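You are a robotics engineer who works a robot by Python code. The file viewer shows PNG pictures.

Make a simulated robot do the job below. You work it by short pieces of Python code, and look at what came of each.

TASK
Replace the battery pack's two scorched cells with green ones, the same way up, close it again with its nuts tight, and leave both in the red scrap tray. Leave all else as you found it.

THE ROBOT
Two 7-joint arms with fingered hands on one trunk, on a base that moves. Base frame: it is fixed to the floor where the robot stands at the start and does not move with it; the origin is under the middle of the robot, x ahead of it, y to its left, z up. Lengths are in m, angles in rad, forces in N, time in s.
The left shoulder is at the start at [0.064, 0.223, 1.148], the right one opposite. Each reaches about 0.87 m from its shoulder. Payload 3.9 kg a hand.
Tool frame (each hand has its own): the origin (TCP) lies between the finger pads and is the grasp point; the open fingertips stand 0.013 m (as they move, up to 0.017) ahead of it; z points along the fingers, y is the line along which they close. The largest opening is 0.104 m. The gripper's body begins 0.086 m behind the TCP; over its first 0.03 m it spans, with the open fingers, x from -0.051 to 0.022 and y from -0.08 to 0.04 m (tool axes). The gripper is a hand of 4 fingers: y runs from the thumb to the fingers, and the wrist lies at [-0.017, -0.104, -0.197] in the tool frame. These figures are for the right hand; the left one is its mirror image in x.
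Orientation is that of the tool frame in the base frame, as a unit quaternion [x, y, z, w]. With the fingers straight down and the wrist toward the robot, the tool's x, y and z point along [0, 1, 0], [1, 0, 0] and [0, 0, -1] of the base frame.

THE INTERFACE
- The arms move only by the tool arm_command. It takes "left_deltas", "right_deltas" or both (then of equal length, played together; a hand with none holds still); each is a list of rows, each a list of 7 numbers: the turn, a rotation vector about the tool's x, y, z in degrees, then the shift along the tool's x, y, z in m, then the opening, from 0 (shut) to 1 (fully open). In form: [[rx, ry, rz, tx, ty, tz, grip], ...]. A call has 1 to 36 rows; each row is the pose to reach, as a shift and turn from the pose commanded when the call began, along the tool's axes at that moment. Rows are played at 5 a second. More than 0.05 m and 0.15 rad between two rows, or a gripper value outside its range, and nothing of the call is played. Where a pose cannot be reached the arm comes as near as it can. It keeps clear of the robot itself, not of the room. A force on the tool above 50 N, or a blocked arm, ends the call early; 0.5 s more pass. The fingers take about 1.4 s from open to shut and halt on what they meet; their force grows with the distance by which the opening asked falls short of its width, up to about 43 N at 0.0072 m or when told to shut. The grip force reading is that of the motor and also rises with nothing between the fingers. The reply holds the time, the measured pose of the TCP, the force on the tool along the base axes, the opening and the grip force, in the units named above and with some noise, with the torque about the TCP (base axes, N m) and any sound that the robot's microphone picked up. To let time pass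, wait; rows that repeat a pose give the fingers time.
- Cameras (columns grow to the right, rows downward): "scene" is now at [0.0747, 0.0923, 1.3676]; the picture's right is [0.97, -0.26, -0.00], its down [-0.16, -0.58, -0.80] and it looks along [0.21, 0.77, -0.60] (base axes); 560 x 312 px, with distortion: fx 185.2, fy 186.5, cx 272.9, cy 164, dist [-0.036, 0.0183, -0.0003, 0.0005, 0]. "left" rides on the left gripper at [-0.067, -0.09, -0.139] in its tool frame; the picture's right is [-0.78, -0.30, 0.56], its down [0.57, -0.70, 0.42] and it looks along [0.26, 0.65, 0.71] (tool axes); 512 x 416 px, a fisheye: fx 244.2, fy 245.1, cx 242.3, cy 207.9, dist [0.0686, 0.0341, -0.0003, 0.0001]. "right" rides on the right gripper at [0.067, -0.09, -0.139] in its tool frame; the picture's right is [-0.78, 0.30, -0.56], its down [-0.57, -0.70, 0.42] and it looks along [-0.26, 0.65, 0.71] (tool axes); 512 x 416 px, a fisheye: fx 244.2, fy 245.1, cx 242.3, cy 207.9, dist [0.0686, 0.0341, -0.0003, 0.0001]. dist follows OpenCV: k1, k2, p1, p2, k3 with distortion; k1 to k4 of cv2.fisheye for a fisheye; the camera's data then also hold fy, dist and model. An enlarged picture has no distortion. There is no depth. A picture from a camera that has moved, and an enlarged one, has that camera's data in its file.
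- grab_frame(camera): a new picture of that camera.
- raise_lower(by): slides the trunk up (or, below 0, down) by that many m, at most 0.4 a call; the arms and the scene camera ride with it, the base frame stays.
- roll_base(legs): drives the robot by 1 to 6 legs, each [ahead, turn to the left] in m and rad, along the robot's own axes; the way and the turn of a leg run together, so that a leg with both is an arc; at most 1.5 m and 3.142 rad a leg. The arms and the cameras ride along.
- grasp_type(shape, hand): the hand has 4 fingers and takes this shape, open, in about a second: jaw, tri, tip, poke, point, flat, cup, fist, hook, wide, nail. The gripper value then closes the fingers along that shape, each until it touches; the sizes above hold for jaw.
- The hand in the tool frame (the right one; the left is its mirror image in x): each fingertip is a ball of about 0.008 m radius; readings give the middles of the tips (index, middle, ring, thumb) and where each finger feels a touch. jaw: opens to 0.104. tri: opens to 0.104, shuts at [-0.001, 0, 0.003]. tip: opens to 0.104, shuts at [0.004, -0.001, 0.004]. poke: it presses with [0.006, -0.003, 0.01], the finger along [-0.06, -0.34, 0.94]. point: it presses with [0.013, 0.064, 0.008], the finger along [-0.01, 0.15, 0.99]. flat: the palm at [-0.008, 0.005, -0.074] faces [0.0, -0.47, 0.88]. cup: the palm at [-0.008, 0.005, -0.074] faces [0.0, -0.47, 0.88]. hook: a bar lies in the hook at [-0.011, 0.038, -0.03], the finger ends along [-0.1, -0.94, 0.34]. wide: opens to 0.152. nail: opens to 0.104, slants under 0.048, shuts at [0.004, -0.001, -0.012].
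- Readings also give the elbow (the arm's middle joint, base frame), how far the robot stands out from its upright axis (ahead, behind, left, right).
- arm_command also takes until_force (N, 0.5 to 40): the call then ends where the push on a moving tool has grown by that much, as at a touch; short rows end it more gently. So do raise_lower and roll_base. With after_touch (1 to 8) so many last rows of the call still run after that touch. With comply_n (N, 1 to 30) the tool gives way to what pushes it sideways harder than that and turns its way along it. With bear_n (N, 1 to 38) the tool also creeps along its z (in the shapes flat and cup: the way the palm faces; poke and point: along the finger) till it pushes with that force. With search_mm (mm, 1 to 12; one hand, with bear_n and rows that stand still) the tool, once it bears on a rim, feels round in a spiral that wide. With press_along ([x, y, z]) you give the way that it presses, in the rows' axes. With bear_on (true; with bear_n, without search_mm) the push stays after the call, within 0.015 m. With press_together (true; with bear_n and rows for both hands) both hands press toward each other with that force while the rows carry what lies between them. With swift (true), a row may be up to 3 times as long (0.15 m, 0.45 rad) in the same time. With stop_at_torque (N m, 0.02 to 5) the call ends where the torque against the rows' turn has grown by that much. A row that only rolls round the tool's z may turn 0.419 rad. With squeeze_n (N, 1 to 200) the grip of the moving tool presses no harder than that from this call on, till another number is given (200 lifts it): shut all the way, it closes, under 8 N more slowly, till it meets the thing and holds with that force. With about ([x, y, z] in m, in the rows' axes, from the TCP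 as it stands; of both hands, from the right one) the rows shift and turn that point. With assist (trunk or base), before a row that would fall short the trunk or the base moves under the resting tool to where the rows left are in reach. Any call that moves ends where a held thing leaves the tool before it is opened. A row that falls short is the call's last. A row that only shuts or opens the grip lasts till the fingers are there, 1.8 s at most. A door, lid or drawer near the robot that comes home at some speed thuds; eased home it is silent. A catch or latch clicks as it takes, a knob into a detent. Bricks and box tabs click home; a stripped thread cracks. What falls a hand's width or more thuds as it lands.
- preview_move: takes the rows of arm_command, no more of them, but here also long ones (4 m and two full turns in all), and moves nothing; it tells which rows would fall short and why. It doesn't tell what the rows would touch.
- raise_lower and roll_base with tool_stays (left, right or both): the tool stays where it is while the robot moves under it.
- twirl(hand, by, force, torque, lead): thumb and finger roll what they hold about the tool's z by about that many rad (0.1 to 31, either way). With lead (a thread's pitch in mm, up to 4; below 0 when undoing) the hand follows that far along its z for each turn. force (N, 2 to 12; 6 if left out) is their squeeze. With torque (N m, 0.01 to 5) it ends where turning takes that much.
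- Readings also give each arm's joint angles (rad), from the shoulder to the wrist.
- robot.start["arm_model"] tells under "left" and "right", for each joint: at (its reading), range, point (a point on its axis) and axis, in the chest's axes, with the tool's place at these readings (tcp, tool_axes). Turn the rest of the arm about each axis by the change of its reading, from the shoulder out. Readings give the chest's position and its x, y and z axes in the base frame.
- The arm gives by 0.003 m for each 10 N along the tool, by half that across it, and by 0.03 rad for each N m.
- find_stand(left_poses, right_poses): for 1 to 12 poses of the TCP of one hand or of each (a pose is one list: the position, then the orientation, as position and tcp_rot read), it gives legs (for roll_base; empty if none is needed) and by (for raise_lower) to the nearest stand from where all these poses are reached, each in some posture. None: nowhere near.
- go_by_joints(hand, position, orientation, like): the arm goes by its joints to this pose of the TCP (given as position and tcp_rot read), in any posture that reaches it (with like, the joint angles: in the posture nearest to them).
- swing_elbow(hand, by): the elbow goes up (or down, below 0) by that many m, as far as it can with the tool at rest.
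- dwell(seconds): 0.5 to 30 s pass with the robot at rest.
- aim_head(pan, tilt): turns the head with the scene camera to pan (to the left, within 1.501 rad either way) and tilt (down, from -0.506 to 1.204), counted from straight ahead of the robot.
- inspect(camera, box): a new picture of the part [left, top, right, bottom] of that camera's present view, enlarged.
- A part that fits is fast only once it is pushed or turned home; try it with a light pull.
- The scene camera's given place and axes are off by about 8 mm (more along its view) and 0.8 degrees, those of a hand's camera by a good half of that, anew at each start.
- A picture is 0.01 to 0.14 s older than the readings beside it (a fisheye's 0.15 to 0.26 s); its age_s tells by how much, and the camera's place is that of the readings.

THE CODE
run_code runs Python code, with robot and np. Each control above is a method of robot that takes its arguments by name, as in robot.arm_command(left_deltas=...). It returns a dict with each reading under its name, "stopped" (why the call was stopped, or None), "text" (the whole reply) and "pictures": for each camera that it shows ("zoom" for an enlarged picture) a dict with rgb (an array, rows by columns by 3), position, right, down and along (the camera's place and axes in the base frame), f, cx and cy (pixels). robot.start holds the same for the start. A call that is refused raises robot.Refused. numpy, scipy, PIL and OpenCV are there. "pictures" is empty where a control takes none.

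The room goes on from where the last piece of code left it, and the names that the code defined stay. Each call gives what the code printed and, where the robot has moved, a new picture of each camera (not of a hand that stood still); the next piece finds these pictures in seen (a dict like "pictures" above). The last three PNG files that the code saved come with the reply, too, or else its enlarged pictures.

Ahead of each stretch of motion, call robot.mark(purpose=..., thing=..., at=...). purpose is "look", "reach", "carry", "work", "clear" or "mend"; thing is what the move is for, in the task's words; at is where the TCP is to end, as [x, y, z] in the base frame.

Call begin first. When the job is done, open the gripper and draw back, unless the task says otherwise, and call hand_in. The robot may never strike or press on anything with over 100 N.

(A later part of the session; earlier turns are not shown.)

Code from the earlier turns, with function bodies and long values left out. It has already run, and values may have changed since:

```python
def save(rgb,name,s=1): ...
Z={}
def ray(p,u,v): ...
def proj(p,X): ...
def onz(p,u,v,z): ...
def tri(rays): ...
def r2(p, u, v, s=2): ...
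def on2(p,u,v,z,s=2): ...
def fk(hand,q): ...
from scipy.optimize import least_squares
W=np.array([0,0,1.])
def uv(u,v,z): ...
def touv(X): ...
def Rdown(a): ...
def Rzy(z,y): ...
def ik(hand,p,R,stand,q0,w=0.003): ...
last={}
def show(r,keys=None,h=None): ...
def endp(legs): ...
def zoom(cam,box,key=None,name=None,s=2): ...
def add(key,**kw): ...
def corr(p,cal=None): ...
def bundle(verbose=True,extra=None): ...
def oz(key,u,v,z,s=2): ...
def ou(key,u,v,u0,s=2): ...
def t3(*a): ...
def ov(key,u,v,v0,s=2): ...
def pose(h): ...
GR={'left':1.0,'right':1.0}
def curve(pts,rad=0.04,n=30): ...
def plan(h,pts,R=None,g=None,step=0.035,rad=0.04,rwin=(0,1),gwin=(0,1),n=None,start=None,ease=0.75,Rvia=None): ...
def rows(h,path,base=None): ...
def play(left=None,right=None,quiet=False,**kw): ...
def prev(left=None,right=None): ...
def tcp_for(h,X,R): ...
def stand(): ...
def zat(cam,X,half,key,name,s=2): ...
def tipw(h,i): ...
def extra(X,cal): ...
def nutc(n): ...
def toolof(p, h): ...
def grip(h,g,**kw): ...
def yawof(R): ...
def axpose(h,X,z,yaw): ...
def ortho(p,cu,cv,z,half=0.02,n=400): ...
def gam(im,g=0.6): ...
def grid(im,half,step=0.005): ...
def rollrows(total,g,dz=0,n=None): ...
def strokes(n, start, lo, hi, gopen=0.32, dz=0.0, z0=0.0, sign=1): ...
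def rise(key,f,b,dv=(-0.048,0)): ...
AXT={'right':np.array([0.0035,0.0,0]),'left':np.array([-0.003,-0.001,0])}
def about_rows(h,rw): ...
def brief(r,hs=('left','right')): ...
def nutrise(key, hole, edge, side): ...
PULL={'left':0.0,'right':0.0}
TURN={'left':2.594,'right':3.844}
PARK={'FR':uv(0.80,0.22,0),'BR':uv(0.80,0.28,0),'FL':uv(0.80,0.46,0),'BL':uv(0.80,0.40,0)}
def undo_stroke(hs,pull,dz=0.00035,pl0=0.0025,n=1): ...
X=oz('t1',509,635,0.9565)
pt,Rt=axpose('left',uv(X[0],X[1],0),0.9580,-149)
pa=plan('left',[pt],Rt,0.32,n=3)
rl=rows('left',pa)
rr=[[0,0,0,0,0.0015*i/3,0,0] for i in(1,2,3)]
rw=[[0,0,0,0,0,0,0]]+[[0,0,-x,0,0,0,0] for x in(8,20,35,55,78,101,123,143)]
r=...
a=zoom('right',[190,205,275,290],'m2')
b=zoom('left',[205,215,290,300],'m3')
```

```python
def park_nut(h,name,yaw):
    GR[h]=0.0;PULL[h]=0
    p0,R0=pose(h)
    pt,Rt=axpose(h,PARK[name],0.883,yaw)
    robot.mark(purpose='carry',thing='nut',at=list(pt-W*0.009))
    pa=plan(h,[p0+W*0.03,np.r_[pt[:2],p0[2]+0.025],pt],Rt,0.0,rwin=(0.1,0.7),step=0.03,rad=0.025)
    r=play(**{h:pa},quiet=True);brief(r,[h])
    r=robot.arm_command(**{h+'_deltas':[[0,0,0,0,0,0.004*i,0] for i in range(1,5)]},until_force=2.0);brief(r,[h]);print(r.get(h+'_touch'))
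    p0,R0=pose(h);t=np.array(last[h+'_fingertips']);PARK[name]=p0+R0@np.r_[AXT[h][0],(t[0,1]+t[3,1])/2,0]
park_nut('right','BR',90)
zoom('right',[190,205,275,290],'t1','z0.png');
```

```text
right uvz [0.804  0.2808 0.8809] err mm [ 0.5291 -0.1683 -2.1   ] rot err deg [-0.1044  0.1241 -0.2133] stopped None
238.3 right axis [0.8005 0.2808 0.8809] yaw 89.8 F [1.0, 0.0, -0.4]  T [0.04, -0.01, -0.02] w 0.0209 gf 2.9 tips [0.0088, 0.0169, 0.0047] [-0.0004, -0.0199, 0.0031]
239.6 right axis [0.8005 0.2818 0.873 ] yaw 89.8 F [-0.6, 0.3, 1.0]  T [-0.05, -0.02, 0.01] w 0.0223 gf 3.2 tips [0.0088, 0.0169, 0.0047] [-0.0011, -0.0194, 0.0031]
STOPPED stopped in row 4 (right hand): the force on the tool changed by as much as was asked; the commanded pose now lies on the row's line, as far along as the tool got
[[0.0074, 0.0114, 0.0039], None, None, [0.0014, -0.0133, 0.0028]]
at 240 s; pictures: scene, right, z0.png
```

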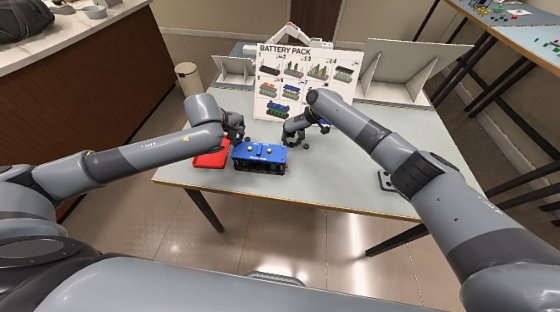

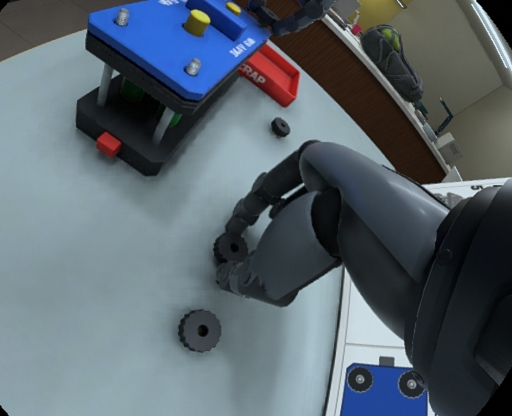

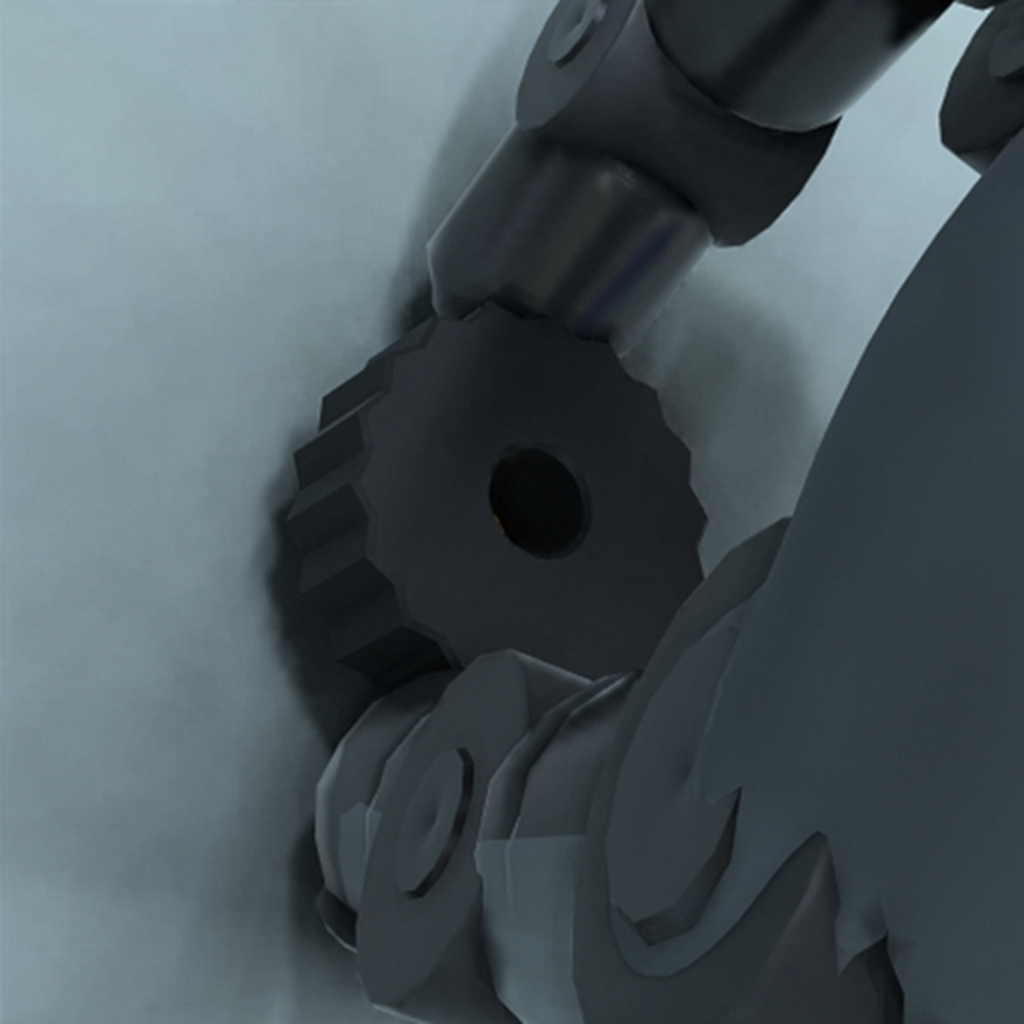

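```python
robot.mark(purpose='clear',thing='back right nut',at=list(uv(0.70,0.27,1.02)))
r=grip('right',0.34);
p0,R0=pose('right')
pa=plan('right',[p0+W*0.12,uv(0.70,0.26,1.03)],Rdown(90),0.34,rad=0.06)
r=play(right=pa,quiet=True)
robot.mark(purpose='work',thing='back left nut',at=last['left_position'])
for i in range(4):
    r=undo_stroke(['left'],['left'])
    if r['stopped'] or r['left_mean force'][2]>-1.2: break
zoom('left',[200,210,295,305],'t1','z0.png')
zoom('scene',[215,125,309,182],'t4','z1.png');
```

```text
time_s: 241.1
right_position: [0.7439, 0.4154, 0.8729]
right_tcp_rot: [-0.084, 0.996, -0.001, -0.001]
right_ft_force: [-0.1, -0.1, 0.2]
right_mean force: [-0.25, 0.0, 0.35]
right_wrist_torque: [-0.02, 0.0, 0.01]
right_gripper_width: 0.0345
right_gripper_force: 0.1
right_shape: tip
right_fingertips: [[0.009, 0.0235, 0.0042], [-0.0117, -0.0034, -0.0459], [-0.0298, -0.0073, -0.0543], [-0.0002, -0.0267, 0.0024]]
right_joint angles: [1.063, 0.384, -0.948, 0.997, 1.592, -1.117, -0.995]
right joints allow a turn about the tool's z of: [2.793, -0.175]
right uvz [0.6974 0.2583 1.0304] err mm [-2.5922 -1.6515  0.4   ] rot err deg [ 0.0945 -0.2382  0.2435] stopped None
249.1 left axis [0.7068 0.4701 0.963 ] yaw -6.2 F [-0.7, 2.6, -2.3] [-0.59, 0.84, -2.42] T [0.04, 0.01, -0.04] w 0.018 gf 3.8 tips [-0.0075, 0.0146, 0.0044] [0.0017, -0.0198, 0.0032]
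{'left': 5.116666666666666, 'right': 5.9111111111111105}
255.3 left axis [0.7066 0.4692 0.9642] yaw -5.9 F [-0.6, -0.6, -0.6] [-0.05, -0.23, -0.07] T [0.0, 0.02, 0.01] w 0.02 gf 3.9 tips [-0.0075, 0.0164, 0.0041] [0.0012, -0.0189, 0.0029]
{'left': 5.513888888888888, 'right': 5.9111111111111105}
at 255 s; pictures: scene, right, left, z0.png, z1.png
```

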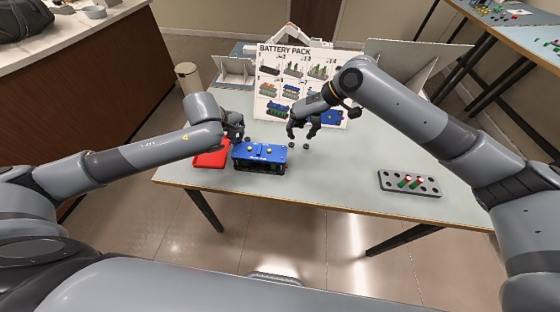

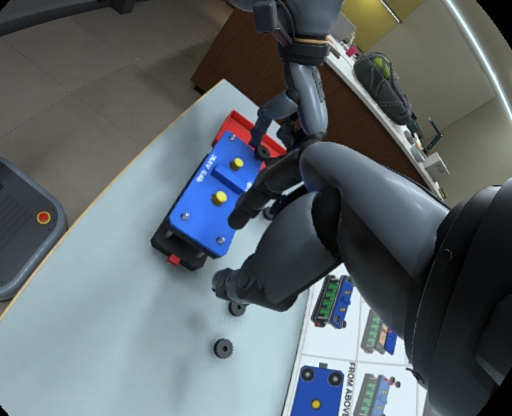

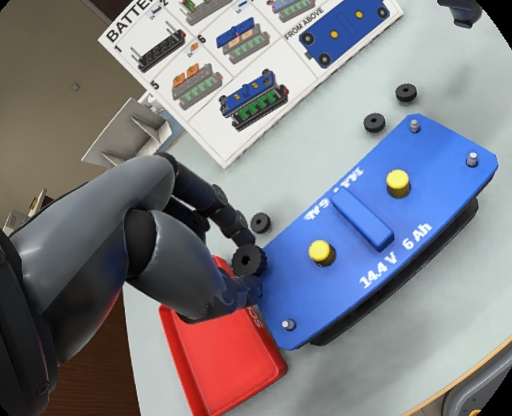

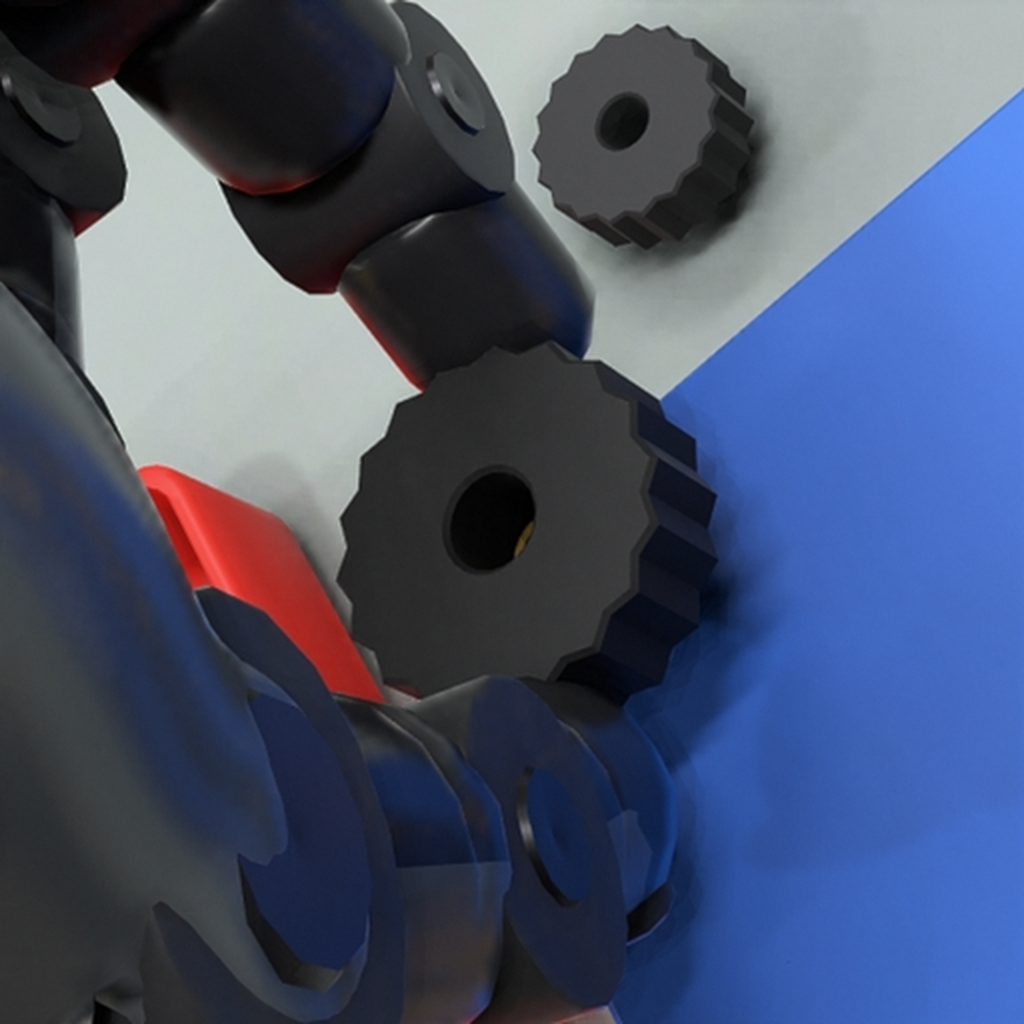

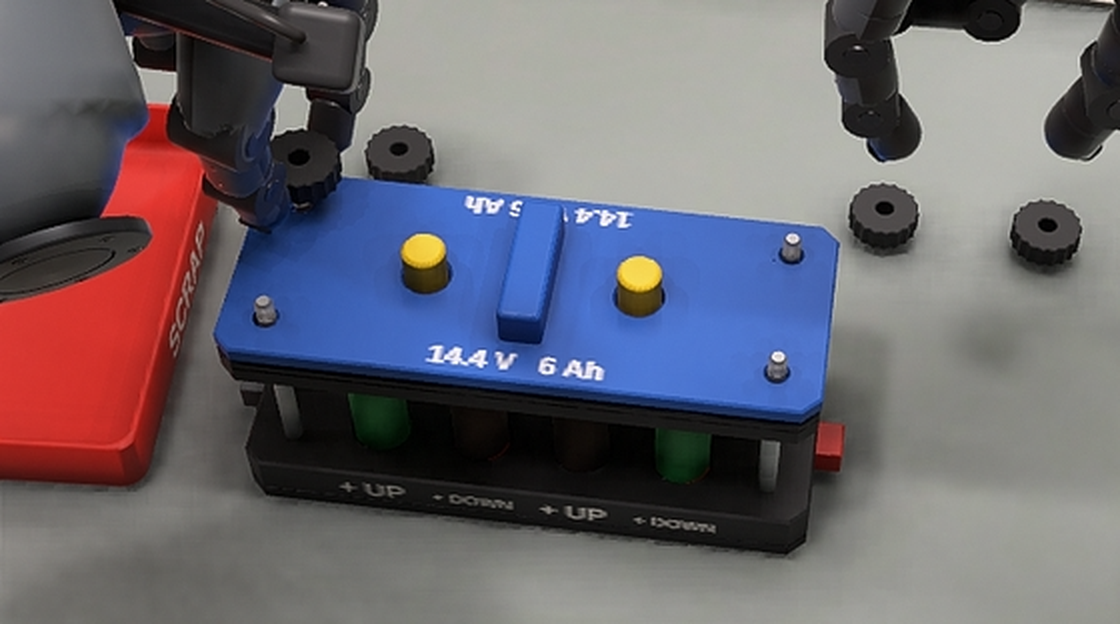

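```python
Z['sA']=Z['t4']
zoom('right',[155,125,265,275],'rA','z1.png')
park_nut('left','BL',-90)
zoom('left',[200,210,295,305],'t1','z0.png');
```

```text
left uvz [0.8039 0.3997 0.8812] err mm [ 0.3737  0.7125 -1.8   ] rot err deg [-0.0197 -0.2284  0.1293] stopped None
260.5 left axis [0.8009 0.4007 0.8812] yaw -89.9 F [-0.1, 0.0, 0.0]  T [0.01, 0.02, 0.0] w 0.02 gf 4.3 tips [-0.0075, 0.0164, 0.0041] [0.0004, -0.0199, 0.0026]
261.9 left axis [0.8006 0.4014 0.8727] yaw -89.8 F [-0.3, 0.5, 0.6]  T [0.01, 0.02, 0.01] w 0.0207 gf 3.9 tips [-0.0075, 0.0164, 0.0041] [0.0004, -0.0199, 0.0026]
STOPPED stopped in row 4 (left hand): the force on the tool changed by as much as was asked; the commanded pose now lies on the row's line, as far along as the tool got
[[-0.007, 0.0099, 0.0037], None, None, [-0.0012, -0.0129, 0.0023]]
at 262 s; pictures: scene, left, z1.png, z0.png
```

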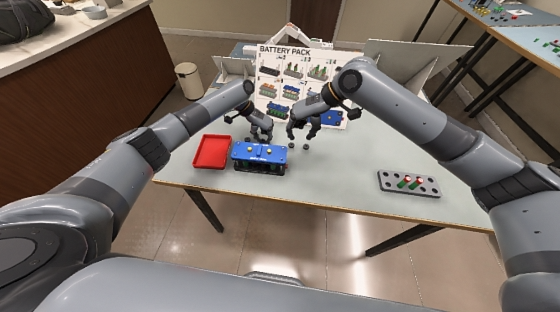

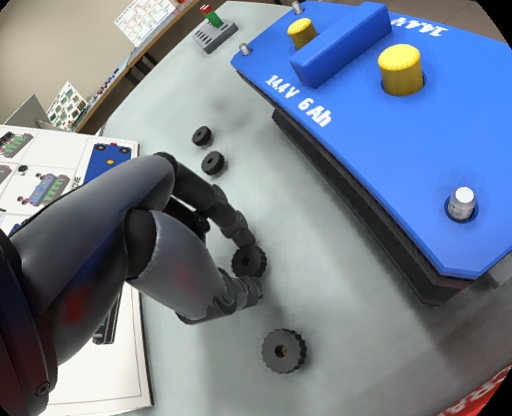

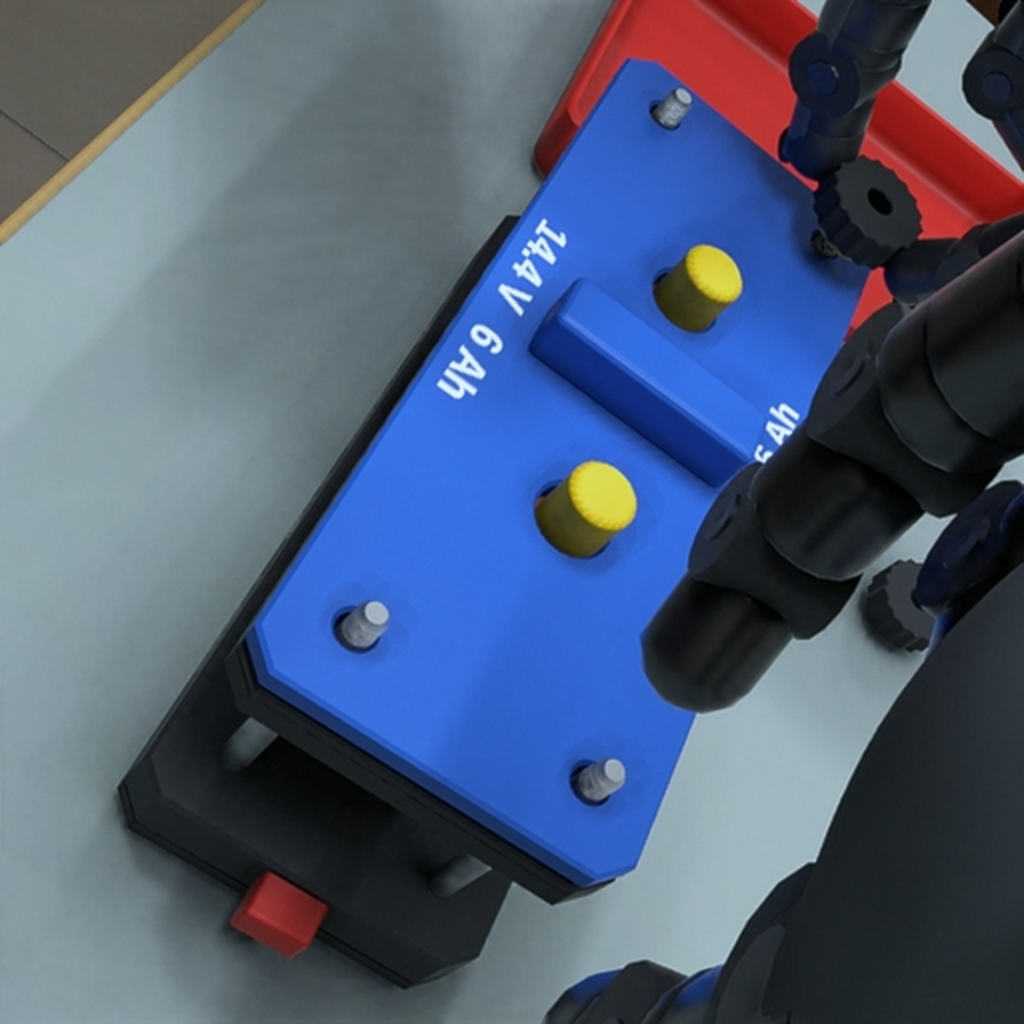

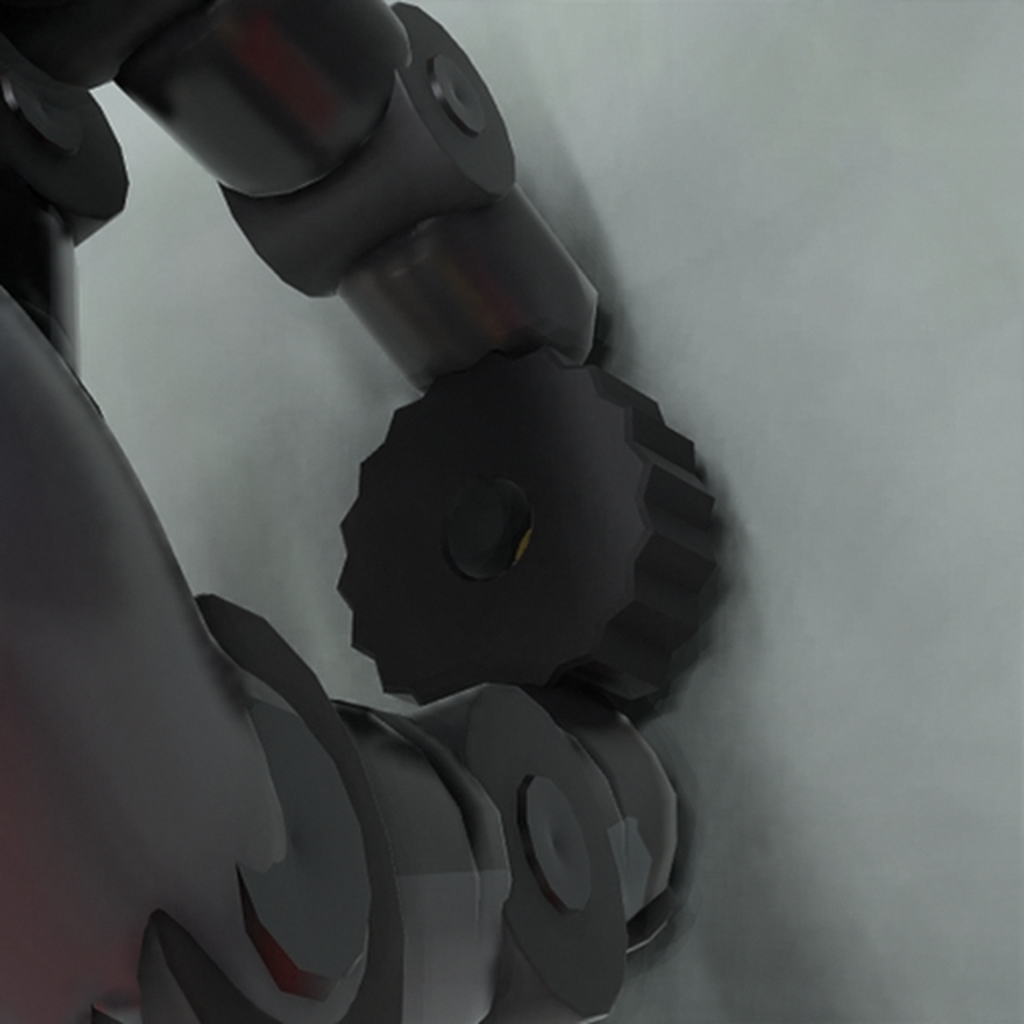

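```python
for n,a,b in(('FR',(778,358),(376,612)),('BR',(793,240),(613,770)),('FL',(263,302),(681,94)),('postL',(423,249),(714,274)),('postR',(640,271),(603,495))):
    print(n,t3(('sA',)+a,('rA',)+b),oz('sA',*a,0.951 if n[0]!='p' else .9535),oz('rA',*b,0.951 if n[0]!='p' else .9535))
def packfit(d):
    M={'FR':(-0.024,-0.08),'BR':(0.024,-0.08),'FL':(-0.024,0.08),'BL':(0.024,0.08)}
    A=np.array([M[k] for k in d]);B=np.array([d[k][:2] for k in d])
    def f(x):
        c,s=np.cos(x[2]),np.sin(x[2]);return (A@np.array([[c,s],[-s,c]])+x[:2]-B).ravel()
    s=least_squares(f,[0.69,0.385,0]);return np.r_[s.x[:2],np.degrees(s.x[2])],np.abs(s.fun).max()*1000
print(packfit({'FR':oz('sA',778,358,.951),'BR':oz('sA',793,240,.951),'FL':oz('sA',263,302,.951)}))
print(packfit({'FR':oz('rA',376,612,.951),'BR':oz('rA',613,770,.951),'FL':oz('rA',681,94,.951)}))
```

```text
FR (array([0.6629, 0.3075, 0.9497]), array([0.4935, 0.4935])) [0.6614 0.3071 0.951 ] [0.663  0.3071 0.951 ]
BR (array([0.7108, 0.3086, 0.9497]), array([0.4982, 0.4982])) [0.7092 0.3083 0.951 ] [0.7108 0.3082 0.951 ]
FL (array([0.6582, 0.4674, 0.9503]), array([0.6486, 0.6486])) [0.6569 0.4667 0.951 ] [0.6586 0.4672 0.951 ]
postL (array([0.6844, 0.4225, 0.9534]), array([0.2736, 0.2736])) [0.684  0.4223 0.9535] [0.6846 0.4227 0.9535]
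postR (array([0.686 , 0.3537, 0.9541]), array([0.0483, 0.0483])) [0.6864 0.3538 0.9535] [0.6861 0.3543 0.9535]
(array([0.6831, 0.3876, 1.5639]), np.float64(0.17194163354661285))
(array([0.6848, 0.3877, 1.5125]), np.float64(0.18837772639312966))
at 262 s; pictures: none, as the robot has not moved
```

```python
PK=np.array([0.6845,0.3877,1.53])
def pk(a,b,z):
    c,s=np.cos(np.radians(PK[2])),np.sin(np.radians(PK[2]));return uv(PK[0]+a*c-b*s,PK[1]+a*s+b*c,z)
robot.mark(purpose='clear',thing='back left nut',at=list(uv(0.67,0.60,1.02)))
r=robot.arm_command(left_deltas=[[0,0,0,0,0,0,0.34]]);brief(r,['left']);GR['left']=0.34
p0,R0=pose('left')
pa=plan('left',[p0+W*0.135,uv(0.67,0.60,1.02)],Rdown(-55),0.34,rad=0.05,rwin=(0.35,1))
r=play(left=pa,quiet=True)
robot.mark(purpose='reach',thing='lid',at=list(pk(0,0,0.957)))
r=robot.grasp_type(shape='tri',hand='right');show(r,h='right');GR['right']=1.0
RLID=Rdown(90+PK[2])
pt=pk(0,0,0.982)
pa=plan('right',[pt+W*0.03,pt],RLID,0.21,gwin=(0,0.7),step=0.025)
r=play(right=pa+[pa[-1]]);
zoom('right',[170,160,300,290],'t1','z0.png')
zat('scene',pk(0,0,0.96),30,'t4','z1.png');
```

```text
263.3 left axis [0.8006 0.4013 0.8726] yaw -89.8 F [-0.1, 0.7, -0.6] [0.0, 0.19, 0.45] T [0.0, 0.02, -0.03] w 0.0359 gf 0.0 tips [-0.0092, 0.0247, 0.0043] [-0.0003, -0.0258, 0.0025]
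left uvz [0.6721 0.601  1.0228] err mm [2.0867 1.0389 2.8   ] rot err deg [ 0.1489  0.3854 -0.1881] stopped None
time_s: 267.5
right_position: [0.6432, 0.3733, 1.029]
right_tcp_rot: [-0.088, 0.996, 0.002, 0.001]
right_ft_force: [-0.8, 0.1, 0.0]
right_wrist_torque: [-0.02, -0.05, 0.02]
right_gripper_width: 0.0929
right_gripper_force: 0.0
right_shape: tri
right_fingertips: [[0.0119, 0.058, 0.0024], [-0.0112, 0.0571, 0.0037], [-0.0298, -0.0073, -0.0543], [-0.0002, -0.0601, 0.0013]]
right_joint angles: [0.981, 0.824, -0.833, 1.843, 1.606, -1.223, -0.513]
time_s: 270.1
right_position: [0.6071, 0.4985, 0.9832]
right_tcp_rot: [-0.096, 0.995, 0.002, -0.001]
right_ft_force: [0.1, 0.1, 0.8]
right_wrist_torque: [0.03, 0.0, -0.02]
right_gripper_width: 0.0234
right_gripper_force: 0.1
right_shape: tri
right_fingertips: [[0.0084, 0.0192, 0.0043], [-0.0112, 0.019, 0.0044], [-0.0298, -0.0073, -0.0543], [0.0003, -0.02, 0.0034]]
right_joint angles: [1.068, 0.49, -1.011, 1.653, 1.405, -1.121, -0.386]
right joints allow a turn about the tool's z of: [3.142, -1.396]
right uvz [0.6835 0.3872 0.9832] err mm [-1.0382 -0.4627  1.2   ] rot err deg [ 0.237   0.0977 -0.3629] stopped None
at 270 s; pictures: scene, right, left, z0.png, z1.png
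```

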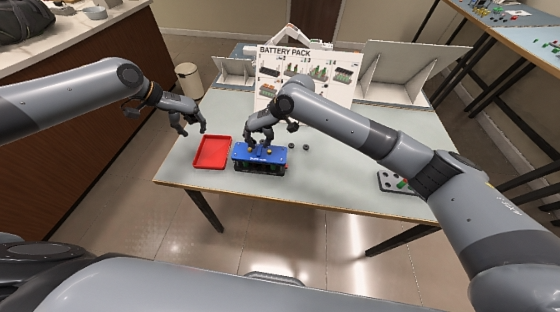

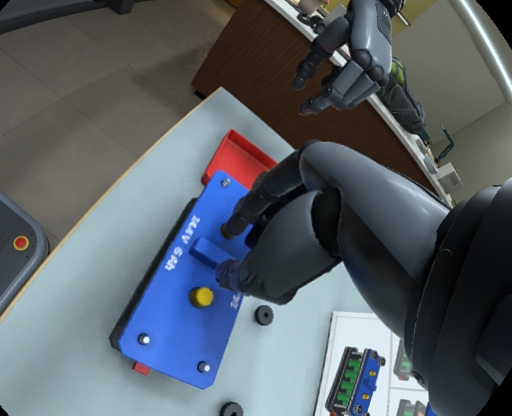

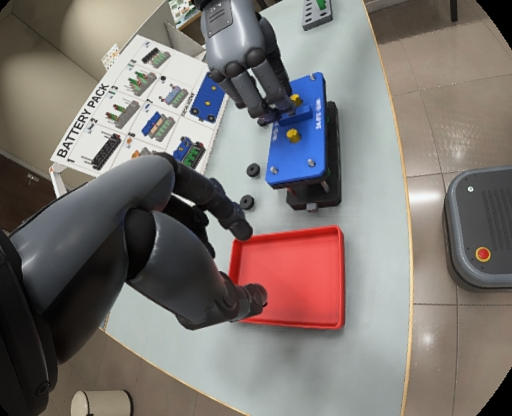

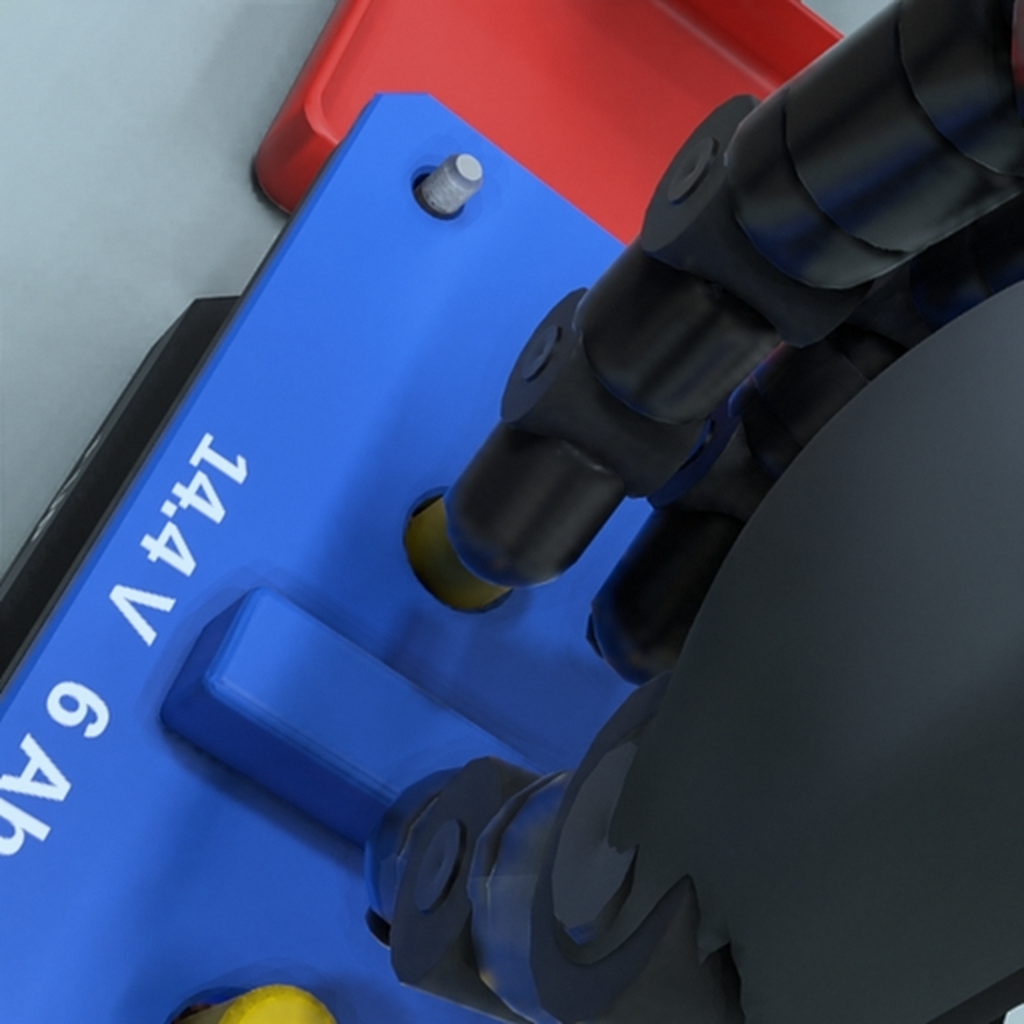

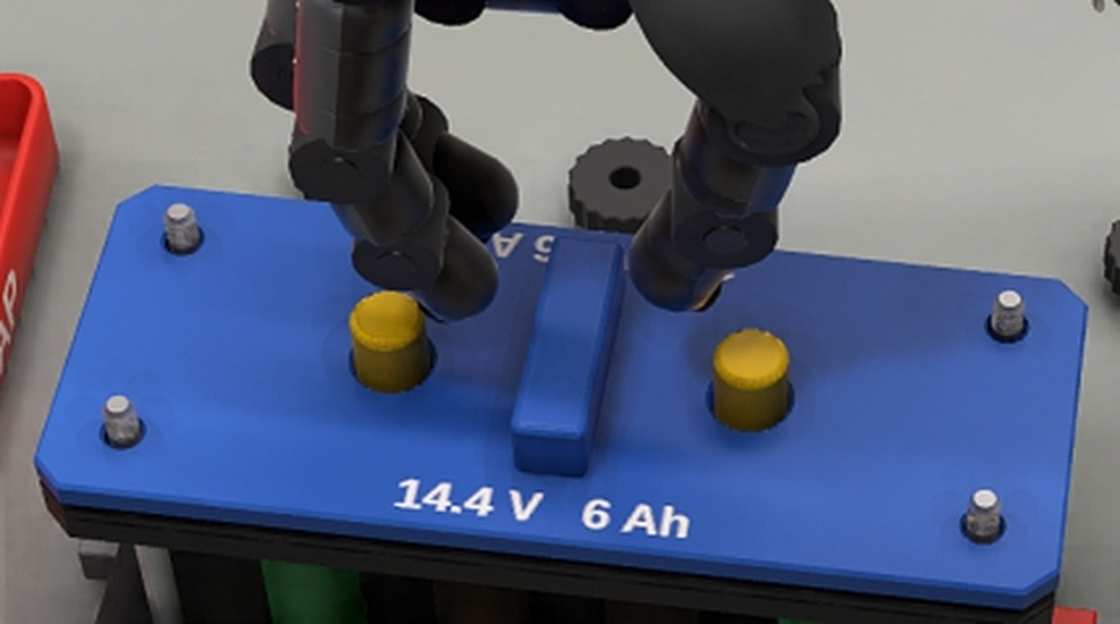

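```python
print(oz('t1',468,168,.951), touv(pk(-.024,.08,.951)))
print('rib corner',oz('t1',213,680,.954),oz('t1',262,592,.954),touv(pk(-.025,-.006,0)),touv(pk(-.025,.006,0)))
p0,R0=pose('right')
pt=pk(0,0.001,0.9565)
pa=[(p0+(pt-p0)*np.array([1,1,0.3]),RLID,0.16)]+[(pt+W*z,RLID,0.16) for z in(0.012,0.007,0.003,0.0,-0.001)]
r=play(right=pa,until_force=3)
zat('scene',pk(0,0,0.96),20,'t4','z1.png');
```

```text
[0.6591 0.466  0.951 ] [0.6584 0.467  0.951 ]
rib corner [0.6622 0.3814 0.954 ] [0.6622 0.3931 0.954 ] [0.6597 0.381  0.    ] [0.6593 0.393  0.    ]
time_s: 272.2
right_position: [0.6092, 0.5018, 0.9573]
right_tcp_rot: [-0.101, 0.995, -0.003, 0.0]
right_ft_force: [0.0, 0.0, 1.4]
right_wrist_torque: [0.01, -0.01, 0.05]
right_gripper_width: 0.0171
right_gripper_force: 0.0
right_shape: tri
right_fingertips: [[0.0086, 0.0176, 0.004], [-0.0109, 0.0172, 0.0035], [-0.0298, -0.0073, -0.0543], [0.0002, -0.0174, 0.0031]]
right_touch: [-, -, -, [0.004, -0.0215, 0.0133]]
right_joint angles: [1.049, 0.463, -1.038, 1.607, 1.384, -1.096, -0.419]
right joints allow a turn about the tool's z of: [2.269, -1.222]
stopped in row 6 (right hand): the force on the tool changed by as much as was asked; the commanded pose now lies on the row's line, as far along as the tool got
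right uvz [0.6861 0.3901 0.9573] err mm [1.6223 1.4295 1.8   ] rot err deg [-0.3428  0.0249  0.2073] stopped stopped in row 6 (right hand): the force on the tool changed by as much as was asked; the commanded pose now lies on the row's line, as far along as the tool got
at 272 s; pictures: scene, right, z1.png
```

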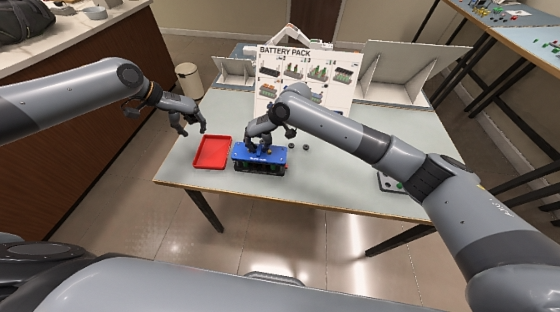

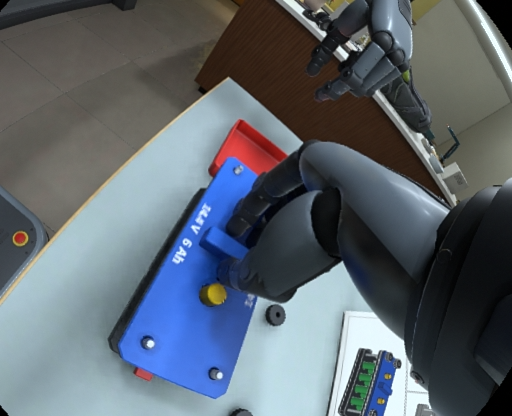

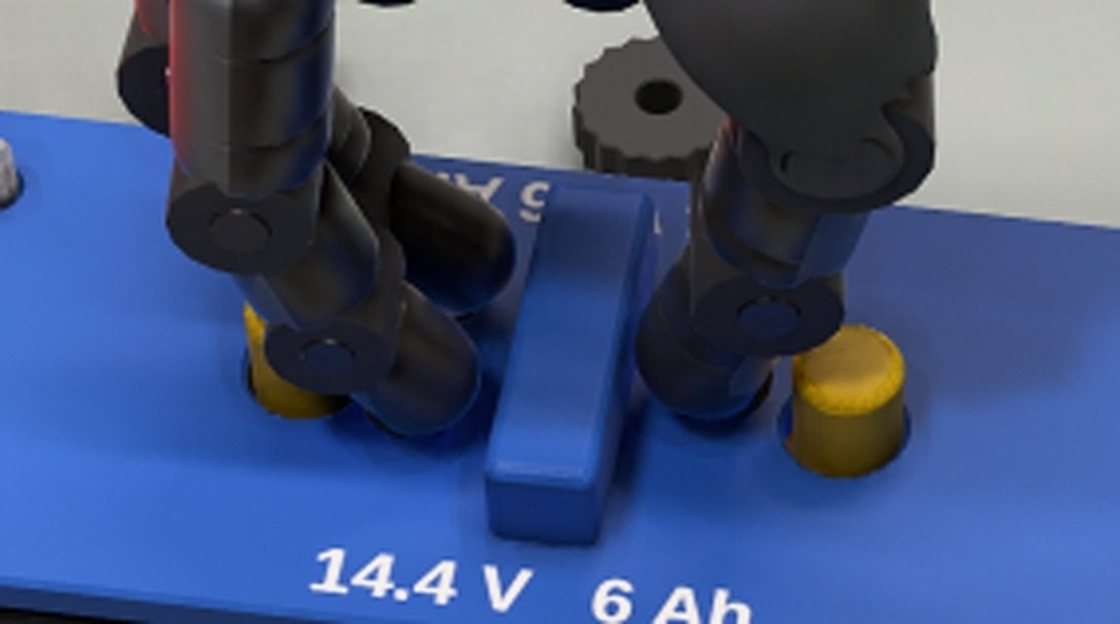

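```python
robot.mark(purpose='carry',thing='lid',at=list(uv(0.80,0.08,0.88)))
r=robot.arm_command(right_deltas=[[0,0,0,0,-0.001,-0.0003,0.16],[0,0,0,0,-0.001,-0.0003,0]],squeeze_n=6);show(r,h='right');GR['right']=0
LIDG=pose('right')
zoom('right',[105,215,265,405],'lidg','z0.png')
r=robot.arm_command(right_deltas=[[0,0,0,0,0,-z,0] for z in(0.003,0.007,0.012,0.018,0.025)],until_force=5);show(r,h='right')
zat('scene',pk(0,0,0.96),38,'t4','z1.png');
```

```text
time_s: 273.2
right_position: [0.6099, 0.5002, 0.9576]
right_tcp_rot: [-0.101, 0.995, -0.003, 0.0]
right_ft_force: [0.1, 1.1, 1.5]
right_wrist_torque: [0.01, 0.0, 0.01]
right_gripper_width: 0.0097
right_gripper_force: 5.7
right_shape: tri
right_fingertips: [[0.0083, 0.0137, 0.0041], [-0.0108, 0.0128, 0.0045], [-0.03, -0.0077, -0.0561], [0.0003, -0.0131, 0.0029]]
right_touch: [[0.0093, 0.0088, 0.007], [-0.0114, 0.0073, 0.0038], -, [-0.0001, -0.0068, 0.0037]]
right_joint angles: [1.047, 0.466, -1.037, 1.611, 1.386, -1.096, -0.422]
right joints allow a turn about the tool's z of: [2.269, -1.222]
time_s: 274.7
right_position: [0.6094, 0.499, 0.982]
right_tcp_rot: [-0.101, 0.995, -0.002, 0.0]
right_ft_force: [0.3, 0.7, -1.0]
right_wrist_torque: [0.0, -0.02, 0.0]
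right_gripper_width: 0.0082
right_gripper_force: 6.3
right_shape: tri
right_fingertips: [[0.0083, 0.0137, 0.0041], [-0.0108, 0.0128, 0.0045], [-0.0308, -0.0046, -0.0635], [0.0003, -0.0131, 0.0029]]
right_touch: [[0.0084, 0.0068, 0.0044], [-0.0111, 0.007, 0.0036], -, [0.0004, -0.0087, 0.0035]]
right_joint angles: [1.073, 0.48, -1.007, 1.639, 1.405, -1.134, -0.396]
right joints allow a turn about the tool's z of: [3.316, -1.396]
at 275 s; pictures: scene, right, z0.png, z1.png
```

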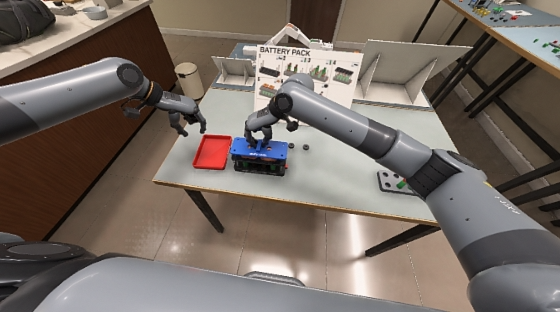

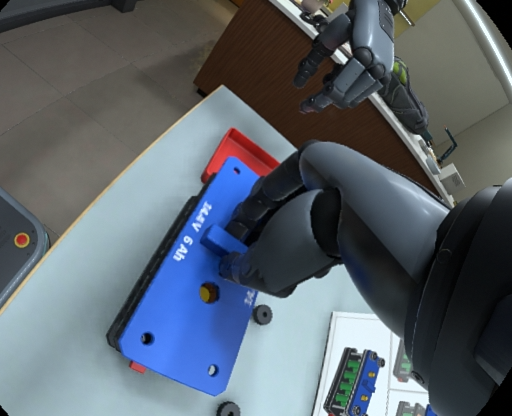

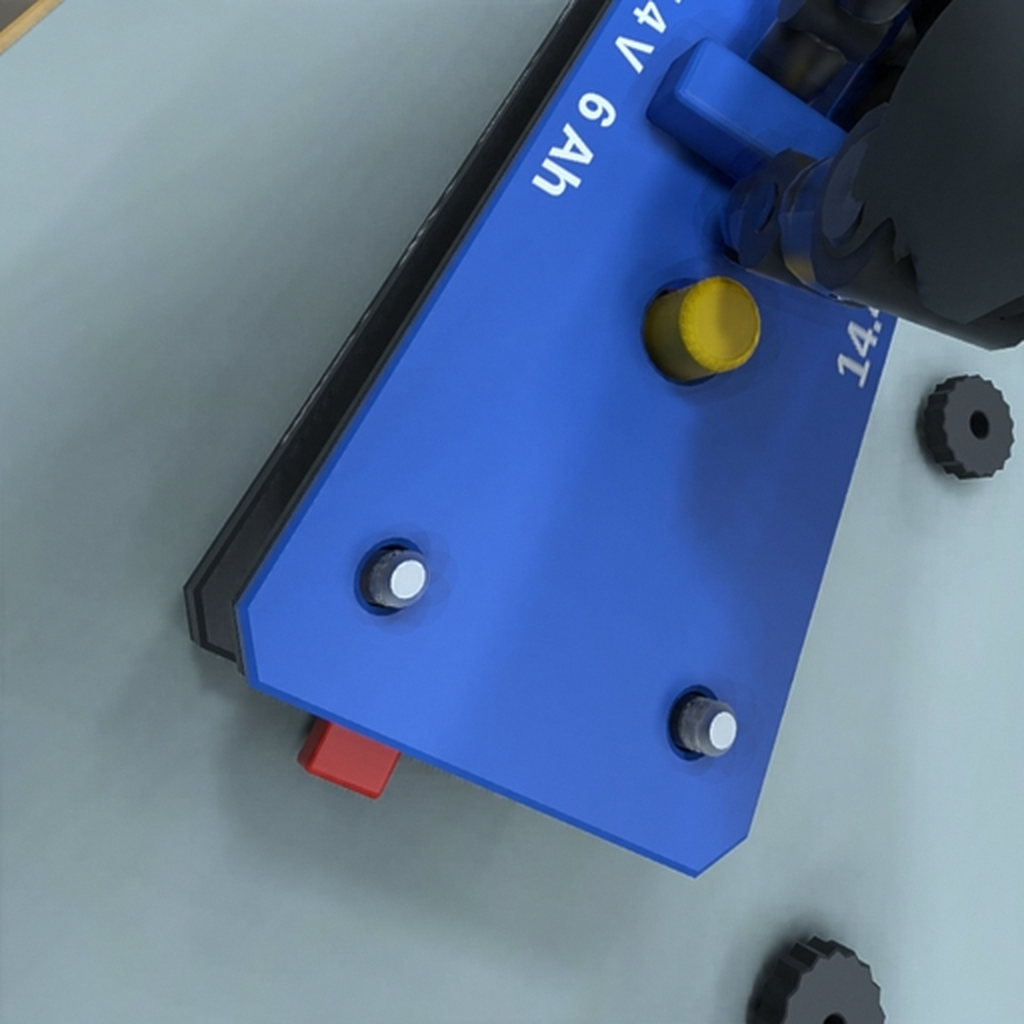

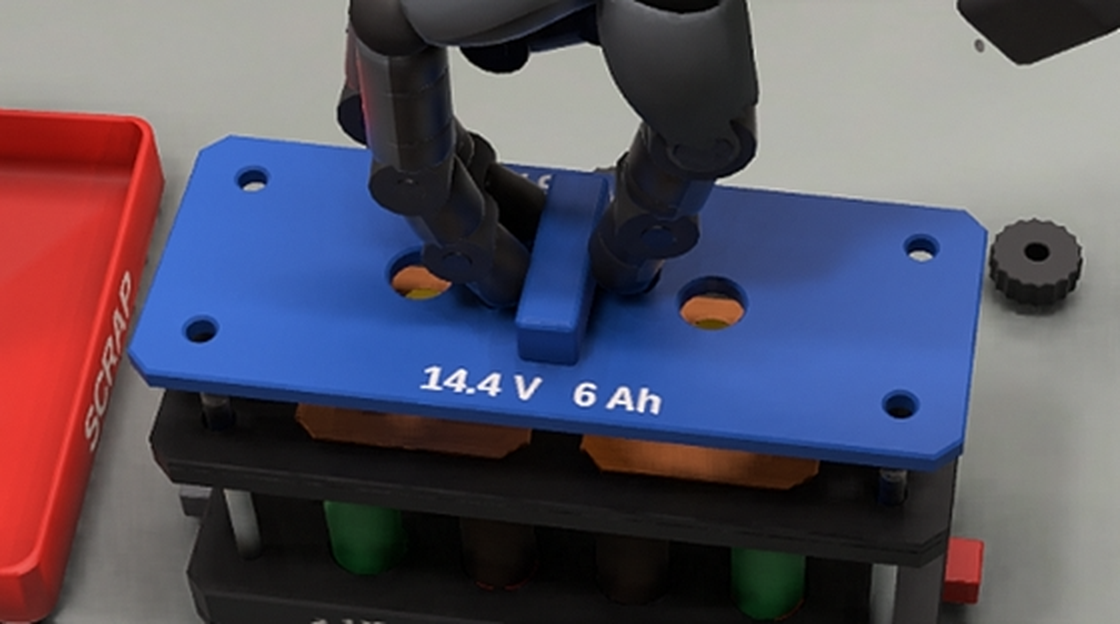

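```python
p0,R0=pose('right')
pt=uv(0.805,0.075,0.892)
pa=plan('right',[p0+W*0.02,uv(0.805,0.075,0.99),pt],Rdown(90),0.0,step=0.03,rad=0.05)
r=play(right=pa,quiet=True);brief(r,['right'])
r=robot.arm_command(right_deltas=[[0,0,0,0,0,0.004*i,0] for i in range(1,6)],until_force=2.0);brief(r,['right']);print(r.get('right_touch'))
LIDP=pose('right')
zat('scene',uv(0.805,0.075,0.87),38,'t4','z1.png')
zoom('scene',[215,125,309,182],'sB','z0.png')
zat('left',pk(0,0,0.935),65,'lB','z2.png');
```

```text
right uvz [0.8066 0.0759 0.8929] err mm [1.587  0.8696 0.9   ] rot err deg [ 0.1988 -0.3622  0.2435] stopped None
279.2 right axis [0.8031 0.0759 0.8929] yaw 90.2 F [1.1, -0.5, -0.7]  T [0.03, -0.01, 0.01] w 0.0081 gf 6.0 tips [0.0083, 0.0137, 0.0041] [0.0003, -0.0131, 0.0029]
280.7 right axis [0.8017 0.0763 0.8802] yaw 90.2 F [0.0, 0.9, 1.2]  T [-0.02, -0.02, -0.02] w 0.0081 gf 5.7 tips [0.0083, 0.0137, 0.0041] [0.0003, -0.0131, 0.0029]
STOPPED stopped in row 5 (right hand): the force on the tool changed by as much as was asked; the commanded pose now lies on the row's line, as far along as the tool got
[[0.008, 0.0069, 0.0036], [-0.0111, 0.0068, 0.0043], None, [0.0005, -0.008, 0.0049]]
at 281 s; pictures: scene, right, z1.png, z0.png, z2.png
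```

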